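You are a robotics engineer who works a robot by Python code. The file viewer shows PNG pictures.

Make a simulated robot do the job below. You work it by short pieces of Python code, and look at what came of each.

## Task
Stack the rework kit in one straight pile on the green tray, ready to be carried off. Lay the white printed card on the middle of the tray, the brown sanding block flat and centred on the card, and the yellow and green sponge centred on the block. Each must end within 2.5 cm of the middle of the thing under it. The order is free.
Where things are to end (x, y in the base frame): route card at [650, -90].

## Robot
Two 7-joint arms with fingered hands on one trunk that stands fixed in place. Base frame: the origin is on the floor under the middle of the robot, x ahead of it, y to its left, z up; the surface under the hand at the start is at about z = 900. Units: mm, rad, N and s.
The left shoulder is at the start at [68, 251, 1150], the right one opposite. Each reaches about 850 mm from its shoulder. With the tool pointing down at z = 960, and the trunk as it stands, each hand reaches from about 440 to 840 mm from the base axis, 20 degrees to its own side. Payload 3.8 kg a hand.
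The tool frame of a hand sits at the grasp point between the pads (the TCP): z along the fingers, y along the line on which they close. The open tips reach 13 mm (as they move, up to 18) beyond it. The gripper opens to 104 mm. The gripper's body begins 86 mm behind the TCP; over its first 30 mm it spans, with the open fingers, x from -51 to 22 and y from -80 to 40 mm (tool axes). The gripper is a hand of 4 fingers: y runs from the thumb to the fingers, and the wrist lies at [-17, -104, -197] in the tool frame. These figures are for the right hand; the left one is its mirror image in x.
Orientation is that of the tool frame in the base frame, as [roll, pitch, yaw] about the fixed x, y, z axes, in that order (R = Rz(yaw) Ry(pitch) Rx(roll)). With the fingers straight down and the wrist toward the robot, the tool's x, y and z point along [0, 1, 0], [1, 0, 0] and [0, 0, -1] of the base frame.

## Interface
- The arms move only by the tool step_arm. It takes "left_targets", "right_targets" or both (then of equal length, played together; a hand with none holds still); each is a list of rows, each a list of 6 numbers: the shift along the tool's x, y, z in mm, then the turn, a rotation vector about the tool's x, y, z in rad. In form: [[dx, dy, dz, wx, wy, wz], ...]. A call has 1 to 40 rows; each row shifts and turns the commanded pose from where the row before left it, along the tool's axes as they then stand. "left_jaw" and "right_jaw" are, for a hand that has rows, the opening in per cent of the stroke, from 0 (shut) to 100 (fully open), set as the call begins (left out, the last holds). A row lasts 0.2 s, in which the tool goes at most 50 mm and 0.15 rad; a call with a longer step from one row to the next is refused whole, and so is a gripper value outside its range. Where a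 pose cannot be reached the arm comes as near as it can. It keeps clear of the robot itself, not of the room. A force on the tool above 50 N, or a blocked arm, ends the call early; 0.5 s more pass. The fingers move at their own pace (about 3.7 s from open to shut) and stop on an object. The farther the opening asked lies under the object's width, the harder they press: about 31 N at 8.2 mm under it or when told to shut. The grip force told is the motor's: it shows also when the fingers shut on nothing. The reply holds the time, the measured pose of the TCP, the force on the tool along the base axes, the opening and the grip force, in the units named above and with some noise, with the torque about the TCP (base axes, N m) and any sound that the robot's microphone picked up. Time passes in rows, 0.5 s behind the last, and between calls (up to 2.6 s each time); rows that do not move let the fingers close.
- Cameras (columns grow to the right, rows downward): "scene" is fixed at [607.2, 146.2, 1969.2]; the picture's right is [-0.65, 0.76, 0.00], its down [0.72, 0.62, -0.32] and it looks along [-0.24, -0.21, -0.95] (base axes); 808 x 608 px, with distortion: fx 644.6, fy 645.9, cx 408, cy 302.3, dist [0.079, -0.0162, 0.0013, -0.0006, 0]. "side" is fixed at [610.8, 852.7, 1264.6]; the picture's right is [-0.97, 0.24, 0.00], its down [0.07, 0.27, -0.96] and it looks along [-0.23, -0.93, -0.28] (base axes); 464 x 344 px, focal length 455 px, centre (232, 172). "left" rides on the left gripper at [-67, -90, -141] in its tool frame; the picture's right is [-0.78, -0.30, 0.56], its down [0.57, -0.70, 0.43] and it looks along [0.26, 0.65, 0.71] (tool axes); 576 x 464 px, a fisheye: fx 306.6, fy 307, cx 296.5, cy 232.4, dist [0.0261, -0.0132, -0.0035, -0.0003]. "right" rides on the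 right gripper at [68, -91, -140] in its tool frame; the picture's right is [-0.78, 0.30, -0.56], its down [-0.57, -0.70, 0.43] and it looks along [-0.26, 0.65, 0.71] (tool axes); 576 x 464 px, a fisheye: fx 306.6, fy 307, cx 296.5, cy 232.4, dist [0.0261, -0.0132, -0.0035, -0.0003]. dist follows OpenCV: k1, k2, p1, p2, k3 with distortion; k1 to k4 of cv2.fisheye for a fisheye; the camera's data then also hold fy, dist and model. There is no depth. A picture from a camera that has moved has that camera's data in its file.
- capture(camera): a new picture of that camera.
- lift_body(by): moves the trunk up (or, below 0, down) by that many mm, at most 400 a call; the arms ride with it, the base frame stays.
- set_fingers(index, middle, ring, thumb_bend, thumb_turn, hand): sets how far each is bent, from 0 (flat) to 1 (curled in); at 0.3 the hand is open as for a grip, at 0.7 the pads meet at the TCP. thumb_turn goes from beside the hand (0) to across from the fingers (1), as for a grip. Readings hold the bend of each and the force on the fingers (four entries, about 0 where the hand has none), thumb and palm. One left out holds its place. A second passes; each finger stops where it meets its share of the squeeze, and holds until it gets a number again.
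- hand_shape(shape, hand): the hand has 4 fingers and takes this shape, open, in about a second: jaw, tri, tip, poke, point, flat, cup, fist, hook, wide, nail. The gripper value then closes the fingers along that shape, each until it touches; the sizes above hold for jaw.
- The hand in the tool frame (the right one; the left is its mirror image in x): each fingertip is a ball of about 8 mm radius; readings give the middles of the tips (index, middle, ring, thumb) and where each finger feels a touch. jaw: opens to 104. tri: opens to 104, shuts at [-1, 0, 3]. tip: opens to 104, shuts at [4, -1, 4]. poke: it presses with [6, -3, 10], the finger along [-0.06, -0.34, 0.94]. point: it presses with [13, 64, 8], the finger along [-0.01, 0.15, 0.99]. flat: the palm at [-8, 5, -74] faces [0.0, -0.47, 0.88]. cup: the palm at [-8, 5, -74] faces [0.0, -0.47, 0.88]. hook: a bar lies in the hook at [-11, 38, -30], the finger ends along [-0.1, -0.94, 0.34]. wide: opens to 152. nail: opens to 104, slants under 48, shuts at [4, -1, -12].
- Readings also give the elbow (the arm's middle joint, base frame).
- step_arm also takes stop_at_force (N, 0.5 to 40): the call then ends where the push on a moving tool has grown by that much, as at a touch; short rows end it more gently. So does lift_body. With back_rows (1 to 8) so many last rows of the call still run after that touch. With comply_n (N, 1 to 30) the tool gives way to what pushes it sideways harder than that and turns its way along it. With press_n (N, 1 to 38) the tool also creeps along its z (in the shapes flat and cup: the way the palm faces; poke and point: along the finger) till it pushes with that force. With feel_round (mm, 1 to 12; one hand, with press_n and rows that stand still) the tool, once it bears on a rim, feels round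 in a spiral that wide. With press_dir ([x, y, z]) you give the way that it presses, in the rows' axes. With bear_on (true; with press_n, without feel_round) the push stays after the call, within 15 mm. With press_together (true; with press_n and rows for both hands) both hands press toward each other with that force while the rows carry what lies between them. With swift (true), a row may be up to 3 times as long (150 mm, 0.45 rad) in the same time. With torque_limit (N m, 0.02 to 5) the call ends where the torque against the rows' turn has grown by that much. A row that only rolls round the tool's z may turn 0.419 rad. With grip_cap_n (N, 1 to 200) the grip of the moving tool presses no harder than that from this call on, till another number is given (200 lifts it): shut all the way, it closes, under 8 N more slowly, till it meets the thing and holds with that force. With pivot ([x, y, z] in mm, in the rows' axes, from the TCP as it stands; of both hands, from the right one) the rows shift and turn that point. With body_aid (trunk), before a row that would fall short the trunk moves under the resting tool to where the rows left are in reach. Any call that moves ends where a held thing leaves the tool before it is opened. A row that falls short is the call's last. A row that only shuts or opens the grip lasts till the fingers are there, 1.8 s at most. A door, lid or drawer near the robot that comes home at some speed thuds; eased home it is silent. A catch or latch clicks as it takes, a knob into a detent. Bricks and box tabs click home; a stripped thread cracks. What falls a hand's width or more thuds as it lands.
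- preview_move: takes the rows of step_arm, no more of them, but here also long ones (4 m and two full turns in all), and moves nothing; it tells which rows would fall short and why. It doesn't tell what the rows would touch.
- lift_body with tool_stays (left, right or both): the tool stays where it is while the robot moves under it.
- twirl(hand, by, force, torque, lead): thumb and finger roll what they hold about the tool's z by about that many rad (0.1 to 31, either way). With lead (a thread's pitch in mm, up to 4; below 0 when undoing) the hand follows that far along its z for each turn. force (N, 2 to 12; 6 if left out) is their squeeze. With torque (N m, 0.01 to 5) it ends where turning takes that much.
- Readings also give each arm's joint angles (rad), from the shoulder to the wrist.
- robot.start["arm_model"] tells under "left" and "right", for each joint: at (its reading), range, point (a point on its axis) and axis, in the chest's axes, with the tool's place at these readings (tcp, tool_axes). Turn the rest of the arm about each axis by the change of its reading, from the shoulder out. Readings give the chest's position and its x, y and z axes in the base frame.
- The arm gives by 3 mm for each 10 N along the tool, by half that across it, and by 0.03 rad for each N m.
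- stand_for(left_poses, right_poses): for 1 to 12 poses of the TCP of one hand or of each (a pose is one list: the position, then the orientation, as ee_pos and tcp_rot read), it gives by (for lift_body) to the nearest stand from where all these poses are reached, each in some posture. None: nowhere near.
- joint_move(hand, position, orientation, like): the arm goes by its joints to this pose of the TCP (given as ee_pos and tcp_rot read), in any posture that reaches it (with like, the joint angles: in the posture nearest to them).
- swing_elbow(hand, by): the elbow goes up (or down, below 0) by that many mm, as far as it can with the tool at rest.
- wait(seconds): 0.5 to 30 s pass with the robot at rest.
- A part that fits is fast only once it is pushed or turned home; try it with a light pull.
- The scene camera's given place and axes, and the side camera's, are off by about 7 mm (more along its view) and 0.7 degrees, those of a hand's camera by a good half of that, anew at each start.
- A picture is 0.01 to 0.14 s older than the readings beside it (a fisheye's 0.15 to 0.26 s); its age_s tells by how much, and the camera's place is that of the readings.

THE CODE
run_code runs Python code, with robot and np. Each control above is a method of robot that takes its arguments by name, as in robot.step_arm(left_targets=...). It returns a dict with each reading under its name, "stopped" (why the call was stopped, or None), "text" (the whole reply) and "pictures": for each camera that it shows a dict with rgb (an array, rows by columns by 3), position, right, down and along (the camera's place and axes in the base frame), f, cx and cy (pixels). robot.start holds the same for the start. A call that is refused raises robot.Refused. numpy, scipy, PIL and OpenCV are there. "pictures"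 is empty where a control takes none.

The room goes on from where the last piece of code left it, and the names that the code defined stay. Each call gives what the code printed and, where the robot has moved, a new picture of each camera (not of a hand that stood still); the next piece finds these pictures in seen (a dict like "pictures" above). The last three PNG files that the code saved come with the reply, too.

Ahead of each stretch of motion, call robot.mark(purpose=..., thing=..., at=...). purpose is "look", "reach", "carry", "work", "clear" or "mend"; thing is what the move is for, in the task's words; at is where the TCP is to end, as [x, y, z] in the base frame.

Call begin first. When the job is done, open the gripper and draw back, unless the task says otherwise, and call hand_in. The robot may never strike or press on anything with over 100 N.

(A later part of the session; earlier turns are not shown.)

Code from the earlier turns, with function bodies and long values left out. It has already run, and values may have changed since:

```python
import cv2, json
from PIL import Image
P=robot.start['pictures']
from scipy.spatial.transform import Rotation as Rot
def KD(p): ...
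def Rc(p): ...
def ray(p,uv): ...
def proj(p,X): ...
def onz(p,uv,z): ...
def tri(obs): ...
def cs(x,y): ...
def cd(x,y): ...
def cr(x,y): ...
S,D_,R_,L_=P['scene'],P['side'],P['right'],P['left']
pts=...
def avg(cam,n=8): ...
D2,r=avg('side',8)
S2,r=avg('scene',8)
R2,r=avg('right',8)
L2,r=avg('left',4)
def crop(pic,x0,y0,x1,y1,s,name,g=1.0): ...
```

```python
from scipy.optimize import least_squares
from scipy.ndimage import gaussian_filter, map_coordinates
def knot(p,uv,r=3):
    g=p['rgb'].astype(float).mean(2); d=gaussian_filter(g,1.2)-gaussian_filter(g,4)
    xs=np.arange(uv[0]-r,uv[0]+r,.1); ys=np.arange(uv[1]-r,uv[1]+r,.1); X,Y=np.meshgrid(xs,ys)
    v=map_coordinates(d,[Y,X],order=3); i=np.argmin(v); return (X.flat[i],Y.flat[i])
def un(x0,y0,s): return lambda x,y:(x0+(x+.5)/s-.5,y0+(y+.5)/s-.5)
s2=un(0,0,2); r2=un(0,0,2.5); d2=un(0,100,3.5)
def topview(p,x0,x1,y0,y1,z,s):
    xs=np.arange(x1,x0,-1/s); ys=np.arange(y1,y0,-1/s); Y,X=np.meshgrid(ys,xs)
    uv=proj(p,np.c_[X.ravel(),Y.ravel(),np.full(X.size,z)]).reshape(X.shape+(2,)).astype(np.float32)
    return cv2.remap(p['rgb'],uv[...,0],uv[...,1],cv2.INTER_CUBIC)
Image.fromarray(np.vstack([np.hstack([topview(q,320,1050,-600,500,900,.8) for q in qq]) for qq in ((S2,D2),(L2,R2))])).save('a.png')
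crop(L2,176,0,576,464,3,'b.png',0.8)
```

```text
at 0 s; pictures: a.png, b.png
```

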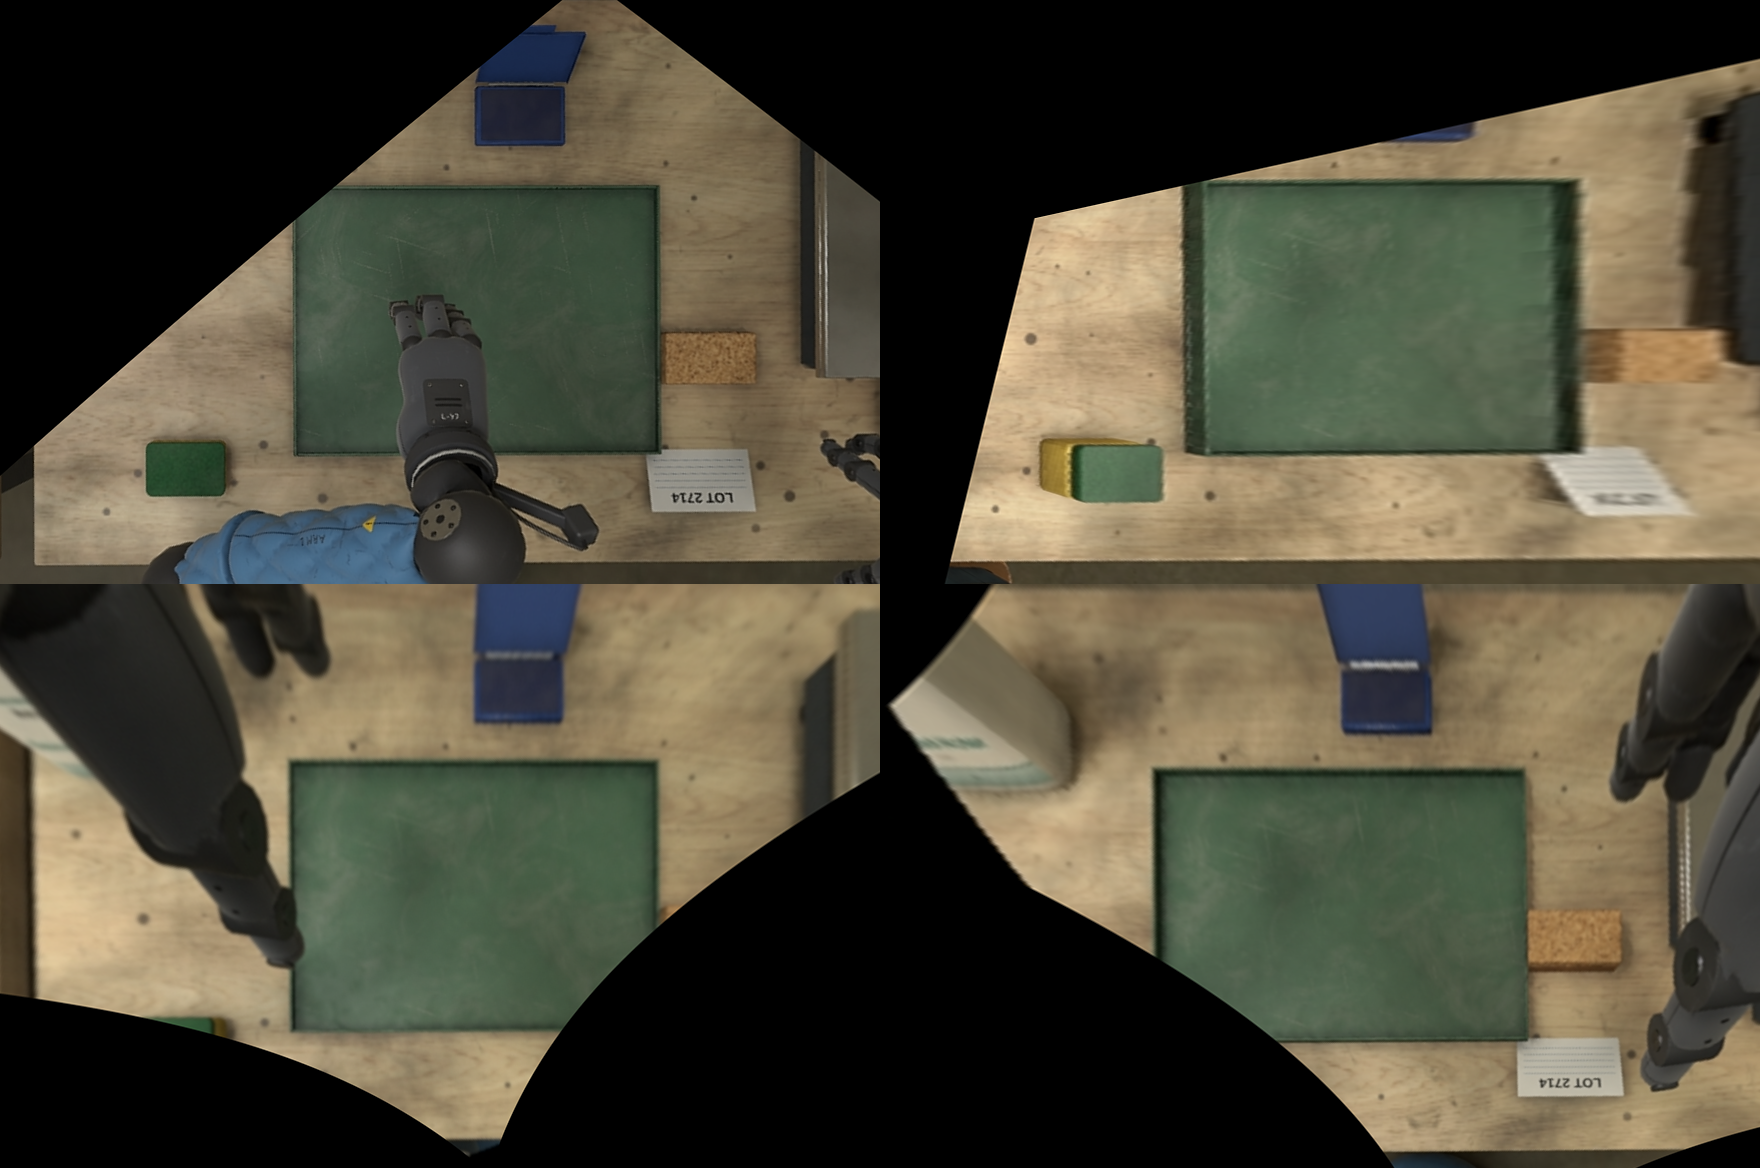

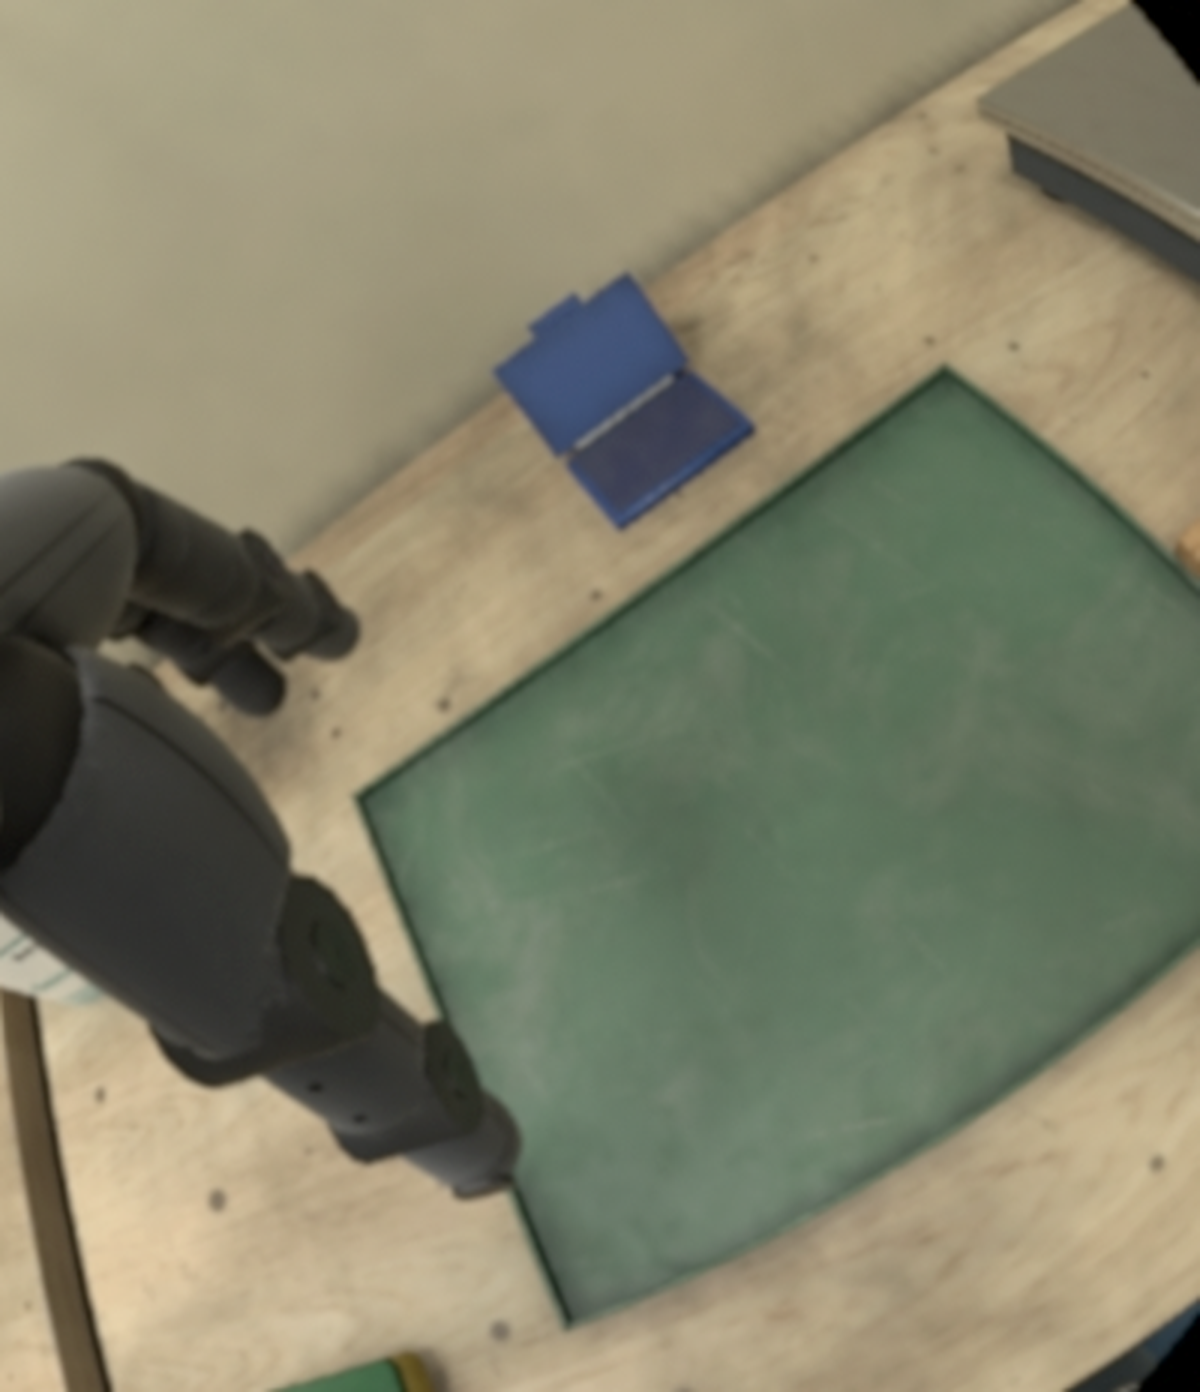

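```python
l2=un(176,0,3)
cams={'S':S2,'D':D2,'R':R2,'L':L2}; uns={'S':s2,'D':d2,'R':r2,'L':l2}
KN={'k1':{'S':(182,807),'R':(658,491),'L':(1014,346)},
'k2':{'S':(169,877),'R':(643,434),'L':(930,341),'D':(107,316)},
'k3':{'S':(413,1110),'R':(383,245),'L':(596,595),'D':(30,463)},
'k4':{'R':(289,177),'L':(444,704)},
'k5':{'S':(216,706),'R':(670,588),'L':(1145,374)},
'k6':{'S':(413,463),'R':(571,938)},
'k7':{'S':(481,408),'R':(511,1053)},
'k8':{'R':(63,708),'L':(1157,1163),'D':(738,358)},
'k9':{'S':(932,949),'L':(500,1331),'D':(701,579)},
'k10':{'S':(912,824),'D':(799,502)},
'k11':{'S':(1120,1053),'D':(856,748)},
'k12':{'S':(1197,1038),'D':(1004,788)},
'k13':{'L':(217,1200),'D':(431,799)},
'k14':{'S':(38,1000),'R':(696,363),'L':(814,258)},
}
obs=[]
for k,v in KN.items():
    for c,uv in v.items():
        if k=='k9' and c=='D': continue
        obs.append((k,c,knot(cams[c],uns[c](*uv),1.5),0.35))
sb=un(195,200,9); rb=un(115,290,8); db=un(155,150,16)
CO={'cNR':{'S':sb(337,103),'R':rb(754,917),'D':db(590,206)},
'cNL':{'S':sb(805,492),'R':rb(78,544),'D':db(712,395)},
'cFR':{'S':sb(88,409),'R':rb(877,546),'D':db(186,332)},
'tNR':{'S':sb(502,714),'R':rb(337,244),'D':db(280,428)},
'tFR':{'S':s2(204,857),'R':r2(622,435),'D':d2(146,302),'L':l2(945,363)},
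'tNL':{'S':s2(906,904),'D':d2(711,516),'L':l2(567,1332)},
'tFL':{'R':r2(216,139),'L':l2(353,795)},
'bNR':{'S':cs(233,424),'D':cd(333,168),'R':cr(704,434)},
'bFR':{'S':cs(99,548),'D':cd(180,174),'R':cr(768,285)},
'bFL':{'S':cs(326,756),'D':cd(180,250),'R':cr(495,90)},
'bNL':{'S':cs(461,622),'D':cd(346,240),'R':cr(394,242)},
'btn':{'S':s2(69,273),'R':r2(1007,1001),'D':d2(494,107)},
'kc':{'S':s2(70,23),'D':d2(645,107)}}
for k,v in CO.items():
    for c,uv in v.items(): obs.append((k,c,uv,0.7))
names=list(KN)+list(CO)
X0={k:tri([(cams[c],uv) for kk,c,uv,s in obs if kk==k])[0] for k in names}
def adj(p,d):
    q=dict(p); R=Rc(p); q['position']=np.array(p['position'])+R.T@d[:3]
    Rn=Rot.from_rotvec(d[3:]).as_matrix()@R; q['right'],q['down'],q['along']=Rn; return q
cn=list(cams)
def res(x):
    r=[];C={}
    for i,c in enumerate(cn):
        d=x[6*i:6*i+6];C[c]=adj(cams[c],d); k=1 if c in 'SD' else .55
        r+=list(d[:3]/(np.array([4,4,7])*k))+list(d[3:]/(0.008*k))
    X=dict(zip(names,x[25:].reshape(-1,3))); zt=x[24]
    for k,c,uv,s in obs: r+=list((proj(C[c],X[k])[0]-uv)/s)
    for k in names:
        if k[0]=='k': r.append((X[k][2]-zt)/.1)
    r.append((zt-900)/2)
    m=(X['tNR']+X['tFR']+X['tNL']+X['tFL'])/4
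    r+=[(m[0]-650)/3,(m[1]+90)/3]
    r+=[(X['tNR'][0]-X['tNL'][0])/2,(X['tFR'][0]-X['tFL'][0])/2]
    return np.array(r)
x0=np.r_[np.zeros(24),900,np.array([X0[k] for k in names]).ravel()]
sol=least_squares(res,x0,x_scale='jac',loss='soft_l1')
print(sol.cost,len(sol.fun),sol.x[24])
dC={c:sol.x[6*i:6*i+6] for i,c in enumerate(cn)}
for c in cn: print(c,dC[c][:3],np.degrees(dC[c][3:]).round(2).tolist())
XX=dict(zip(names,sol.x[25:].reshape(-1,3)))
for k in names: print(k,XX[k])
C={c:adj(cams[c],dC[c]) for c in cn}
ss=un(470,440,7); sd=un(180,235,9)
for a,b in [((315,165),(540,195)),((668,468),(697,452)),((490,715),(305,510)),((137,402),(193,237))]:
    print('sponge',tri([(C['S'],ss(*a)),(C['D'],sd(*b))]))
for uv in [(640,495),(668,495),(640,440),(668,430),(325,520)]:
    print(uv,onz(C['D'],db(*uv),900))
```

```text
15.526679407689443 192 900.290126883574
S [0.4 2.5 7.7] [-0.01, 0.06, -0.09]
D [ 2.9  2.9 -2.8] [0.04, -0.04, -0.08]
R [ 3.2 -1.5  6.4] [0.19, -0.62, 0.02]
L [-0.4  1.6 -2.9] [0.27, -0.34, -0.11]
k1 [ 801.5 -364.4  900.3]
k2 [ 844.5 -329.4  900.3]
k3 [839.6 -57.2 900.3]
k4 [840.8  58.4 900.3]
k5 [ 728.9 -408.9  900.3]
k6 [ 469.  -446.3  900.3]
k7 [ 390.9 -440.7  900.3]
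k8 [ 417.6 -134.5  900.3]
k9 [496.4 170.  900.3]
k10 [429.8  97.5 900.3]
k11 [461.2 326.7 900.3]
k12 [413.4 364.7 900.3]
k13 [626.5 320.4 900.3]
k14 [ 965.5 -332.7  900.3]
cNR [ 415.2 -430.6  919.3]
cNL [ 415.5 -303.5  919.2]
cFR [ 490.2 -430.2  900.3]
tNR [ 484.5 -316.8  914.3]
tFR [ 813.8 -314.9  913.4]
tNL [483.9 131.9 913.3]
tFL [814.2 132.4 912. ]
bNR [ 572.8 -425.3  927.6]
bFR [ 631.3 -425.3  927.7]
bFL [ 632.9 -316.8  927.4]
bNL [ 571.8 -316.4  926.6]
btn [ 542.1 -768.9  956.9]
kc [  354.2 -1035.6   900.3]
sponge (array([437.9, 215.9, 931.5]), array([0.8, 0.8]))
sponge (array([438.1, 310.7, 933.2]), array([0.2, 0.2]))
sponge (array([501.7, 311.3, 932.2]), array([0.6, 0.6]))
sponge (array([501.6, 216.7, 931.3]), array([0.1, 0.1]))
(640, 495) [ 426.  -311.2  900. ]
(668, 495) [ 421.4 -310.   900. ]
(640, 440) [ 420.7 -343.3  900. ]
(668, 430) [ 415.  -348.1  900. ]
(325, 520) [ 479.5 -309.9  900. ]
at 0 s; pictures: none, as the robot has not moved
```

```python
R0=np.array([[0,1,0],[1,0,0],[0,0,-1.]]).T
def ori(yaw=0,ty=0,tx=0):
    return Rot.from_euler('x',tx,degrees=True).as_matrix()@Rot.from_euler('y',ty,degrees=True).as_matrix()@Rot.from_euler('z',yaw,degrees=True).as_matrix()@R0
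def pose(r,h): return np.array(r[h+'_ee_pos'],float),Rot.from_euler('xyz',r[h+'_tcp_rot']).as_matrix()
def rows_from(ps):
    return [list(map(float,np.r_[Ra.T@(b-a),Rot.from_matrix(Ra.T@Rb).as_rotvec()])) for (a,Ra),(b,Rb) in zip(ps[:-1],ps[1:])]
def line(A,B,step=40,astep=.13,n=None):
    (a,Ra),(b,Rb)=A,B; a=np.array(a,float); b=np.array(b,float); w=Rot.from_matrix(Ra.T@Rb).as_rotvec()
    n=n or max(1,int(np.ceil(max(np.linalg.norm(b-a)/step,np.linalg.norm(w)/astep))))
    return [(a+(b-a)*t,Ra@Rot.from_rotvec(w*t).as_matrix()) for t in np.arange(1,n+1)/n]
def path(A,*W,**k):
    ps=[(np.array(A[0],float),A[1])]
    for B in W: ps+=line(ps[-1],B,**k)
    return ps
last=robot.start
A=pose(last,'right')
for yaw in (90,-90):
    W=[(np.array([425,-367,990.]),ori(yaw/2,-15)),(np.array([447,-367,950.]),ori(yaw,5)),(np.array([447,-367,906.]),ori(yaw,5)),(np.array([447,-367,970.]),ori(yaw,5)),(np.array([645,-90,970.]),ori(yaw,0)),(np.array([645,-90,910.]),ori(yaw,-5))]
    pv=robot.preview_move(right_targets=rows_from([A]+W)); print(yaw,pv['text'])
crop(R2,215,300,335,430,7,'a.png',0.6)
crop(R2,275,160,395,260,8,'b.png',0.6)
crop(D2,75,0,215,95,8,'c.png',0.7)
```

```text
90 right hand would fall short: row 1, 2, 3, 4, 5, 6 (row 1: joint 7 at its end (1 is at the shoulder); short by 71.0 mm and 0.279 rad; another posture of the arm reaches the last pose; with body_aid the robot looks for a place from which the rows are in reach)
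right fingertips at the last pose, as now bent (base frame): [[633.0, -30.0, 908.0], [656.0, -29.0, 909.0], [680.0, -30.0, 915.0], [645.0, -149.0, 911.0]]
-90 right hand would fall short: row 1, 2, 5 (row 1: joint 4 at its end (1 is at the shoulder); short by 45.0 mm and 0.175 rad; another posture of the arm reaches the last pose; with body_aid the robot looks for a place from which the rows are in reach)
right fingertips at the last pose, as now bent (base frame): [[657.0, -148.0, 910.0], [634.0, -149.0, 907.0], [610.0, -148.0, 909.0], [645.0, -29.0, 911.0]]
at 0 s; pictures: scene, side, a.png, b.png, c.png
```

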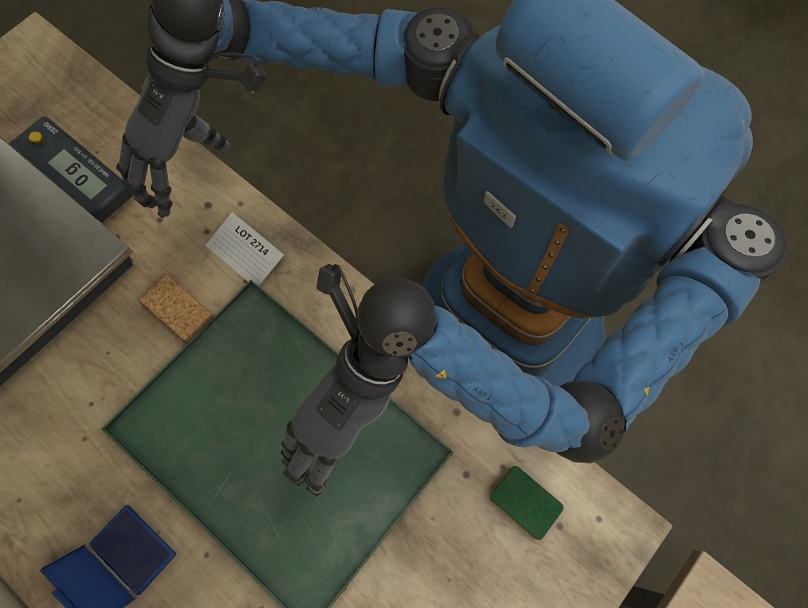

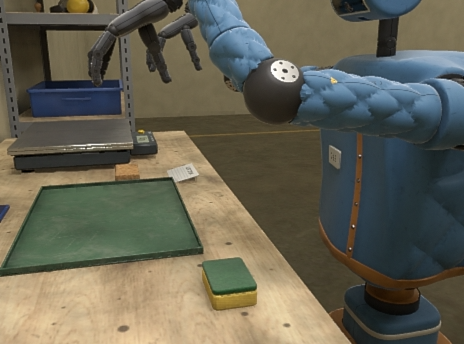

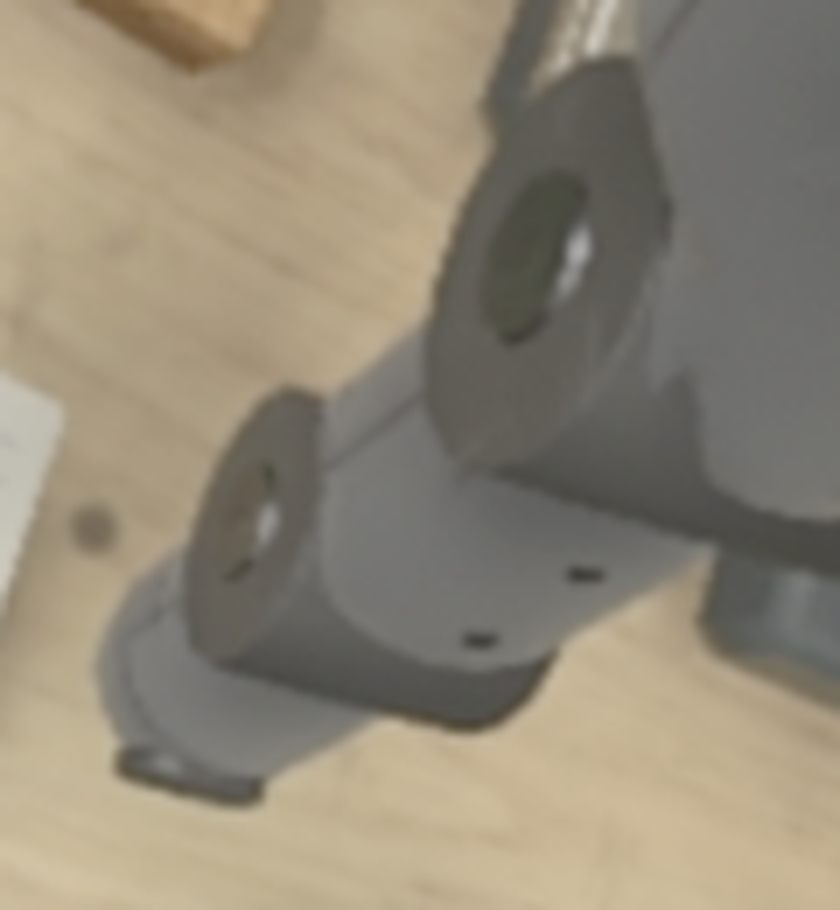

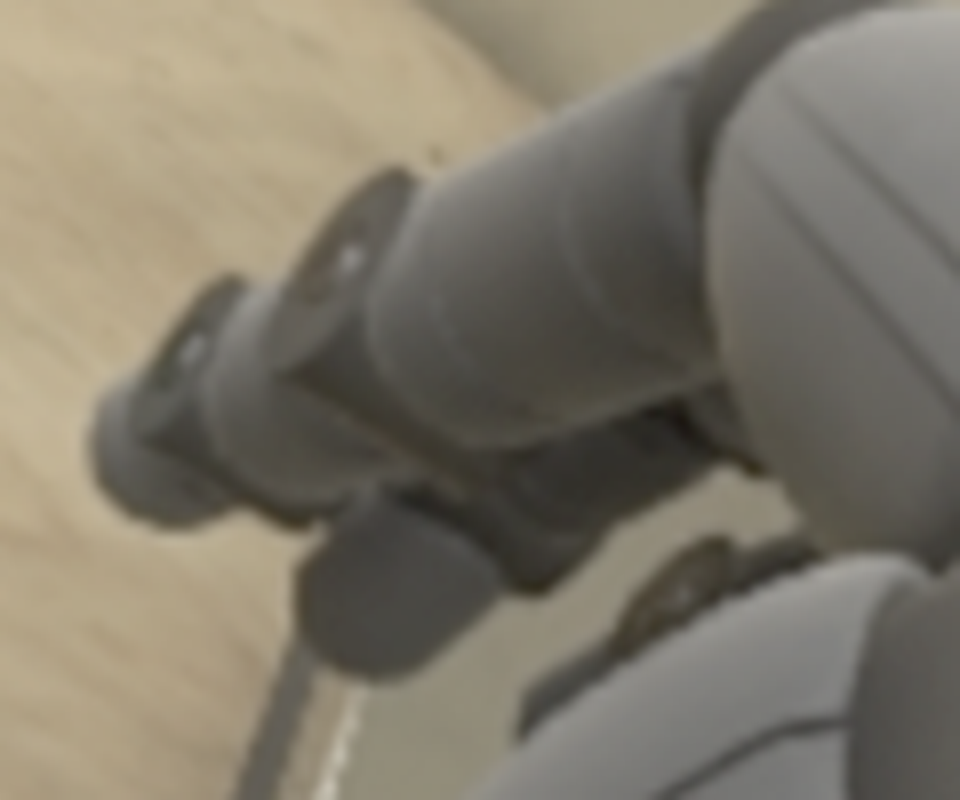

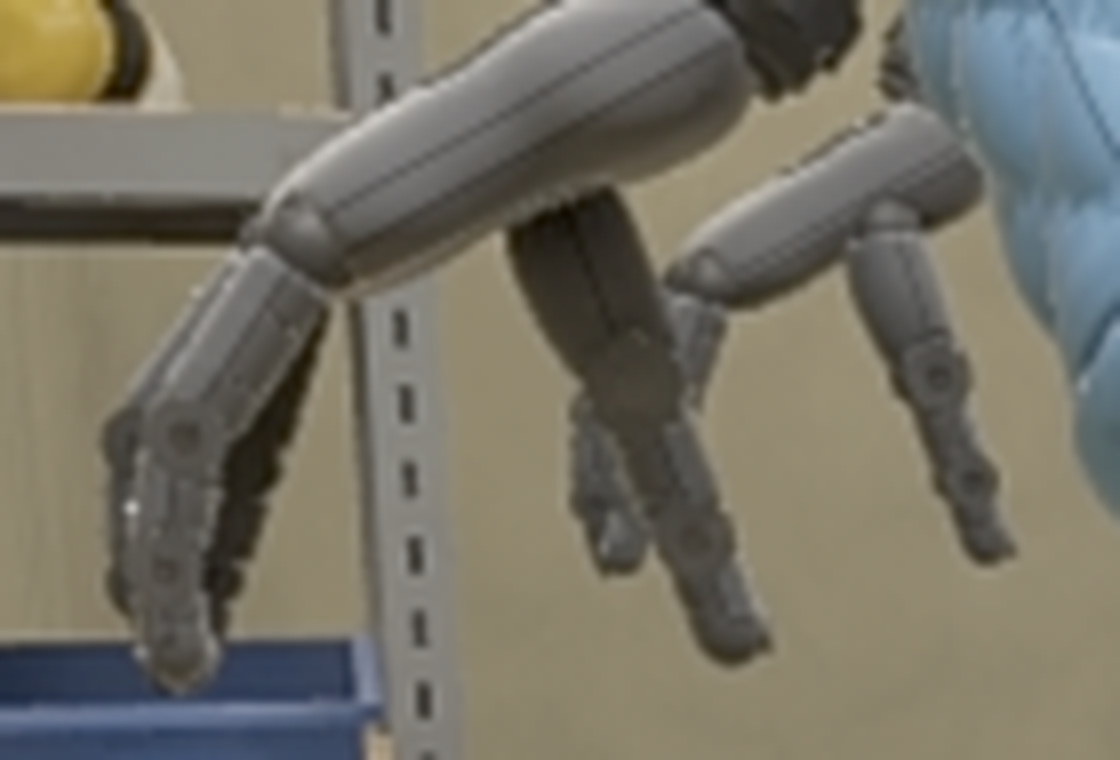

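```python
AM=robot.start['arm_model']
def fk(h,q,r=None):
    r=r or last; m=AM[h]; R=np.eye(3); t=np.zeros(3); pts=[]
    for i in range(7):
        p=np.array(m['point'][i]); a=np.array(m['axis'][i]); a=a/np.linalg.norm(a)
        pts.append(R@p+t)
        Ri=Rot.from_rotvec(a*(q[i]-m['at'][i])).as_matrix(); t=R@(p-Ri@p)+t; R=R@Ri
    Cx=np.array(r['chest axes']).T; c=np.array(r['chest position'])
    return c+Cx@(R@np.array(m['tcp'])+t), Cx@R@np.array(m['tool_axes']).T, [c+Cx@p for p in pts]
def ik(h,T,q0,r=None):
    lo,hi=np.array(AM[h]['range']).T; q0=np.clip(q0,lo+1e-3,hi-1e-3)
    def f(q):
        p,R,_=fk(h,q,r); return np.r_[p-T[0],300*Rot.from_matrix(R.T@T[1]).as_rotvec(),1.0*(q-q0)]
    s=least_squares(f,q0,bounds=(lo,hi)); return s.x,np.linalg.norm(s.fun[:6])
def campos(T,h='right'): return T[0]+T[1]@np.array([68 if h=='right' else -67,-91,-140])
for T in [((420,-367,990),0,-15),((420,-367,980),0,-25),((400,-367,980),0,-20),((420,-380,980),20,-25),((420,-367,980),-20,-25),((410,-367,970),0,-35)]:
    TT=(np.array(T[0],float),ori(T[1],T[2])); q=np.array(last['right_joint angles'])
    for W in line(A,TT): q,e=ik('right',W,q)
    print(T,campos(TT),q.round(2).tolist(),round(e,1),fk('right',q)[2][3])
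    print('   ',robot.preview_move(right_targets=rows_from(path(A,TT)))['text'].split('\n')[0])
```

```text
((420, -367, 990), 0, -15) [ 295.9 -299.  1101.7] [1.03, 1.8, -0.95, 2.51, -2.29, 0.85, -2.04] 7.9 [  40.3 -570.2 1193.7]
    right hand would fall short: row 6 (row 6: joint 4 at its end (1 is at the shoulder); short by 19.0 mm and 0.017 rad; the last pose is in reach with the trunk moved by 50.0 mm; with body_aid the robot looks for a place from which the rows are in reach)
((420, -367, 980), 0, -25) [ 278.4 -299.  1068.4] [0.97, 1.86, -1.11, 2.51, -2.77, 0.65, -1.72] 24.1 [  27.1 -567.1 1204. ]
    right hand would fall short: row 5, 6 (row 5: joint 4 at its end (1 is at the shoulder); short by 30.0 mm and 0.052 rad; the last pose is in reach with the trunk moved by 100.0 mm; with body_aid the robot looks for a place from which the rows are in reach)
((400, -367, 980), 0, -20) [ 266.6 -299.  1080.4] [1.07, 1.89, -1.13, 2.51, -2.47, 0.66, -1.96] 30.3 [  14.2 -565.1 1204.1]
    right hand would fall short: row 5, 6 (row 5: joint 4 at its end (1 is at the shoulder); short by 33.0 mm and 0.052 rad; the last pose is in reach with the trunk moved by 100.0 mm; with body_aid the robot looks for a place from which the rows are in reach)
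((420, -380, 980), 20, -25) [ 262.3 -347.2 1060.9] [1.26, 1.93, -1.36, 2.48, -2.43, 0.41, -2.38] 0.0 [  -5.8 -563.1 1190.5]
    every row is in reach
((420, -367, 980), -20, -25) [ 304.4 -272.  1080.6] [0.63, 1.76, -0.72, 2.51, -2.72, 0.98, -1.43] 43.1 [  68.2 -571.1 1196.5]
    right hand would fall short: row 4, 5, 6 (row 4: joint 4 at its end (1 is at the shoulder); short by 8.0 mm and 0.017 rad; the last pose is in reach with the trunk moved by 100.0 mm; with body_aid the robot looks for a place from which the rows are in reach)
((410, -367, 970), 0, -35) [ 255.2 -299.  1032.5] [2.24, 2.08, -2.35, 2.51, -2.86, 0.58, -2.14] 34.3 [ -38.7 -542.7 1059.2]
    right hand would fall short: row 4, 5, 6 (row 4: joint 4 at its end (1 is at the shoulder); short by 26.0 mm and 0.07 rad; the last pose is in reach with the trunk moved by 100.0 mm; with body_aid the robot looks for a place from which the rows are in reach)
at 0 s; pictures: scene, side
```

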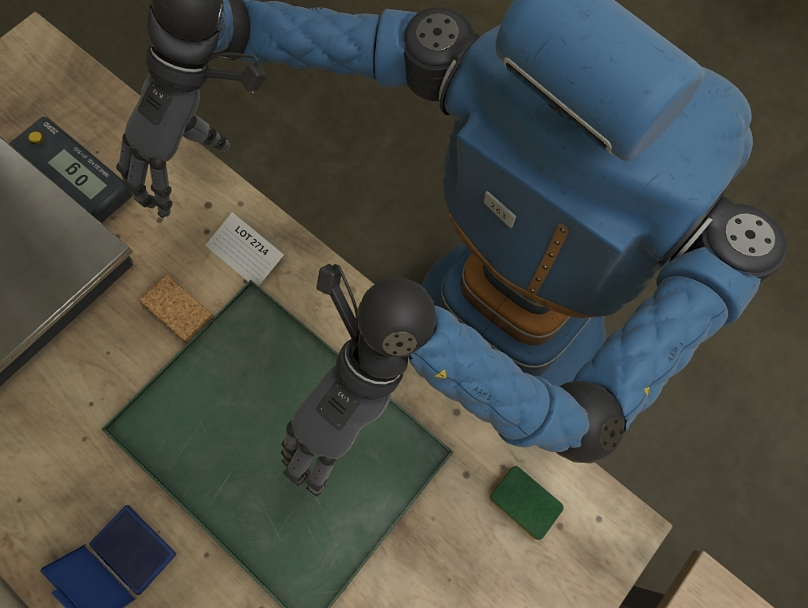

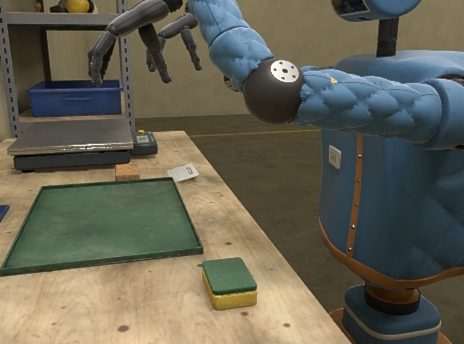

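```python
from scipy.spatial.transform import Slerp
def smooth(A,*W,v=40,w=.12,blend=25):
    ps=path(A,*W,step=2,astep=.006)
    p=np.array([a for a,_ in ps]); R=Rot.from_matrix([b for _,b in ps]); q=R.as_quat()
    for i in range(1,len(q)):
        if q[i]@q[i-1]<0:q[i]*=-1
    if len(W)>1:
        k=int(min(blend/2,(len(p)-1)//2))
        def sm(x):
            xp=np.vstack([2*x[0]-x[k:0:-1],x,2*x[-1]-x[-2:-k-2:-1]]); return np.array([xp[i:i+2*k+1].mean(0) for i in range(len(x))])
        p=sm(p); q=sm(q)
    R=Rot.from_quat(q)
    d=np.maximum(np.linalg.norm(np.diff(p,axis=0),axis=1)/v,(R[:-1].inv()*R[1:]).magnitude()/w)+1e-9; s=np.r_[0,np.cumsum(d)]
    n=1
    while True:
        sp=np.minimum(1,np.minimum(np.arange(1,n+1),np.arange(n,0,-1))/2.5)
        if sp.sum()>=s[-1]:break
        n+=1
    t=np.clip(np.r_[0,np.cumsum(sp)]/sp.sum()*s[-1],0,s[-1]); Rs=Slerp(s,R)(t).as_matrix()
    return [(np.array([np.interp(tt,s,p[:,j]) for j in range(3)]),Rs[i]) for i,tt in enumerate(t)]
def show(r,h):
    print('stopped',r['stopped'],'t',r['clock'])
    for k in ['ee_pos','tcp_rot','ft_force','opening','finger_force','bend','finger forces','fingertips','joint angles']: print(' ',k,np.array(r[h+'_'+k]).tolist())
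    p,R=pose(r,h); print('  tips base',(p+np.array(r[h+'_fingertips'])@R.T).round(1).tolist(),'chest',r['chest position'])
def go(h,*W,jaw=None,v=40,w=.12,blend=25,hold=0,check=True,**k):
    global last
    W=[(np.array(a,float),b) for a,b in W]
    rows=rows_from(smooth(pose(last,h),*W,v=v,w=w,blend=blend))+[[0]*6]*hold
    if check:
        t=robot.preview_move(**{h+'_targets':rows})['text']
        if 'every row' not in t: raise RuntimeError(t)
    a={h+'_targets':rows}
    if jaw is not None:a[h+'_jaw']=jaw
    last=robot.step_arm(**a,**k); show(last,h); return last
robot.mark(purpose='reach',thing='white printed card',at=[448,-378,962])
go('right',((448,-378,962),ori(5,-18)))
```

```text
stopped None t 2.7
  ee_pos [448.7, -375.8, 965.8]
  tcp_rot [2.828, 0.023, 1.652]
  ft_force [-0.6, 0.5, 0.8]
  opening 103.8
  finger_force 0.0
  bend [0.3, 0.3, 0.3, 0.3, 0.98]
  finger forces [0.0, 0.0, 0.0, 0.0, 0.1, 0.0]
  fingertips [[11.8, 58.7, 3.1], [-10.9, 60.0, 4.3], [-34.6, 59.7, -0.3], [0.3, -60.6, 0.0]]
  joint angles [1.011, 1.758, -1.065, 2.449, -2.491, 0.728, -2.033]
  tips base [[504.3, -359.1, 980.7], [507.8, -381.6, 980.5], [508.0, -405.2, 985.3], [391.3, -380.6, 947.1]] chest [51.4, -1.0, 1152.4]
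at 3 s; pictures: scene, right, side
```

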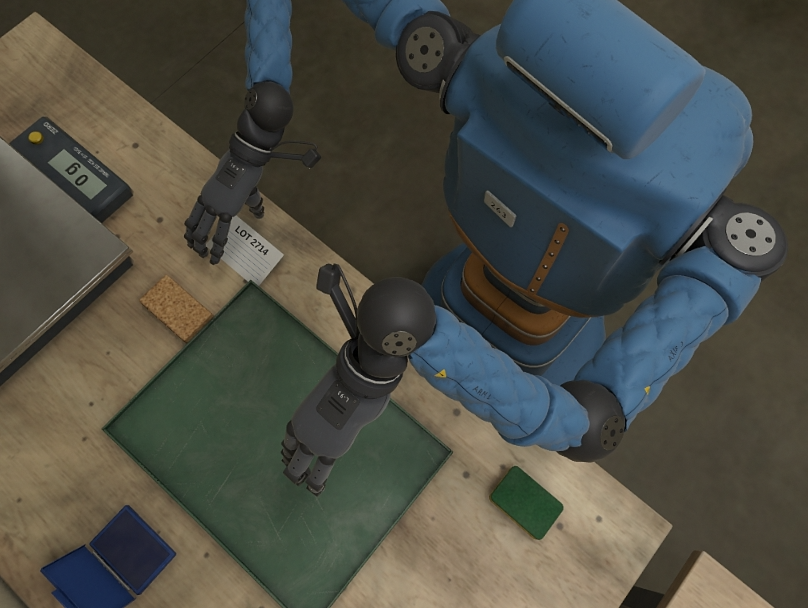

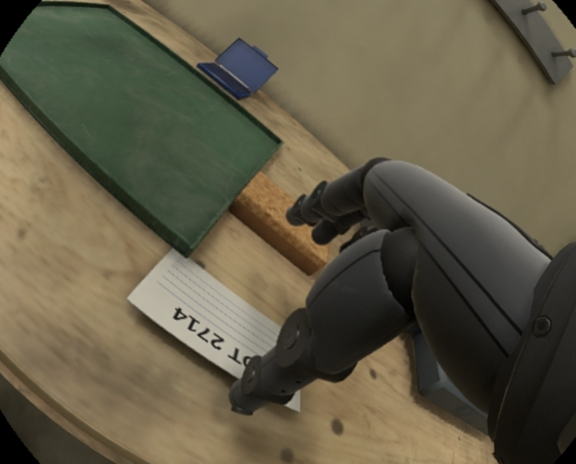

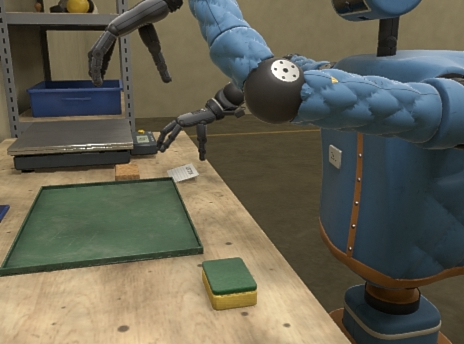

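```python
R3,r=avg('right',10); R3a=adj(R3,dC['R']); T3=pose(last,'right')
print(R3['position'])
crop(R3,105,225,315,430,5,'a.png',0.7)
crop(R3,145,225,225,290,13,'b.png',0.7)
Image.fromarray(topview(R3a,340,560,-480,-240,900,4)).save('c.png')
print(proj(R3a,[XX[k] for k in ['cNR','cNL','cFR','tNR']]))
```

```text
[ 314.3 -317.3 1068.3]
[[299.7 410.7]
 [124.6 294.4]
 [298.7 337.5]
 [192.  247.8]]
at 3 s; pictures: a.png, b.png, c.png
```

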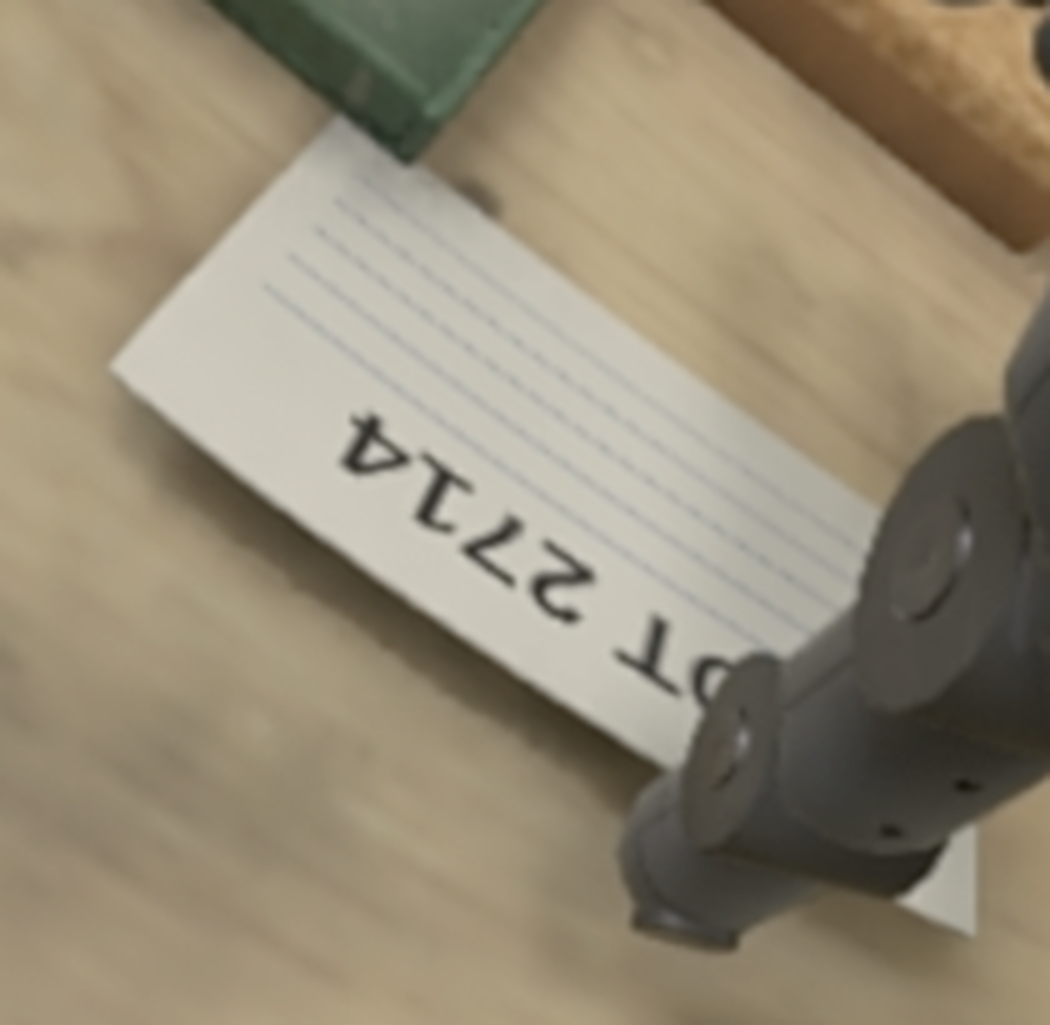

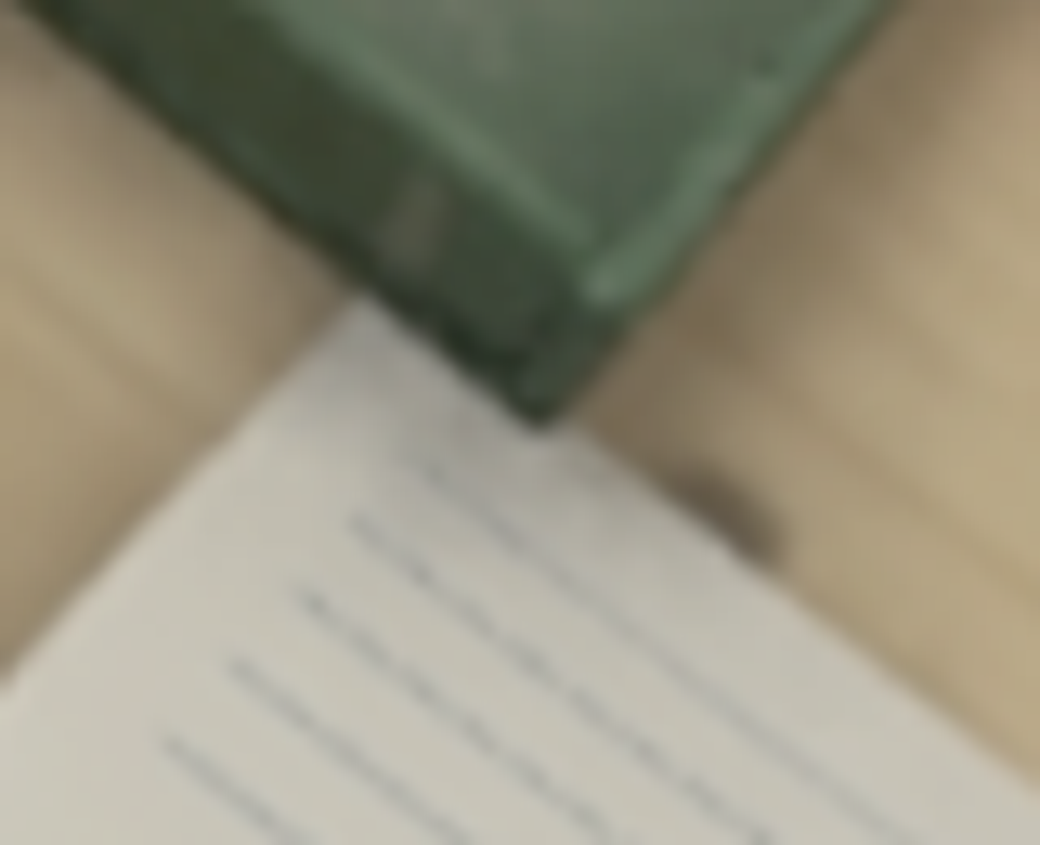

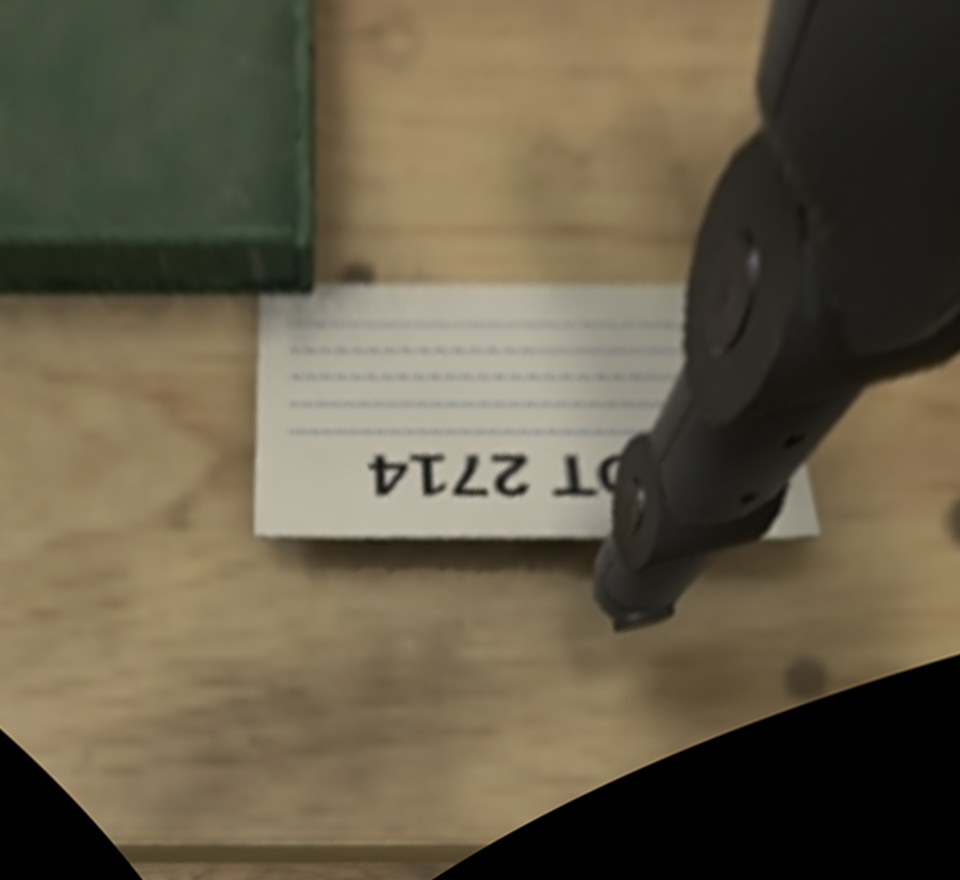

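```python
def enh(pic,x0,y0,x1,y1,s,name,lo,hi):
    a=np.mean(pic['all'],0)[y0:y1,x0:x1]; a=cv2.resize(a,None,fx=s,fy=s,interpolation=cv2.INTER_CUBIC)
    Image.fromarray(np.clip((a-lo)/(hi-lo)*255,0,255).astype(np.uint8)).save(name)
enh(R3,115,280,250,400,8,'a.png',20,150)
D3,r=avg('side',8)
a=np.mean(D2['all'],0)[160:190,165:205]; Image.fromarray(np.clip((a-70)/150*255,0,255).astype(np.uint8)).resize((1000,750),Image.NEAREST).save('b.png')
a=np.mean(D3['all'],0)[160:190,165:205]; Image.fromarray(np.clip((a-70)/150*255,0,255).astype(np.uint8)).resize((1000,750),Image.NEAREST).save('c.png')
print(proj(C['D'],[[418,-322,900],[418,-322,917],[415,-304,900]]))
```

```text
[[196.8 179.1]
 [196.6 173.1]
 [199.  180.9]]
at 3 s; pictures: a.png, b.png, c.png
```

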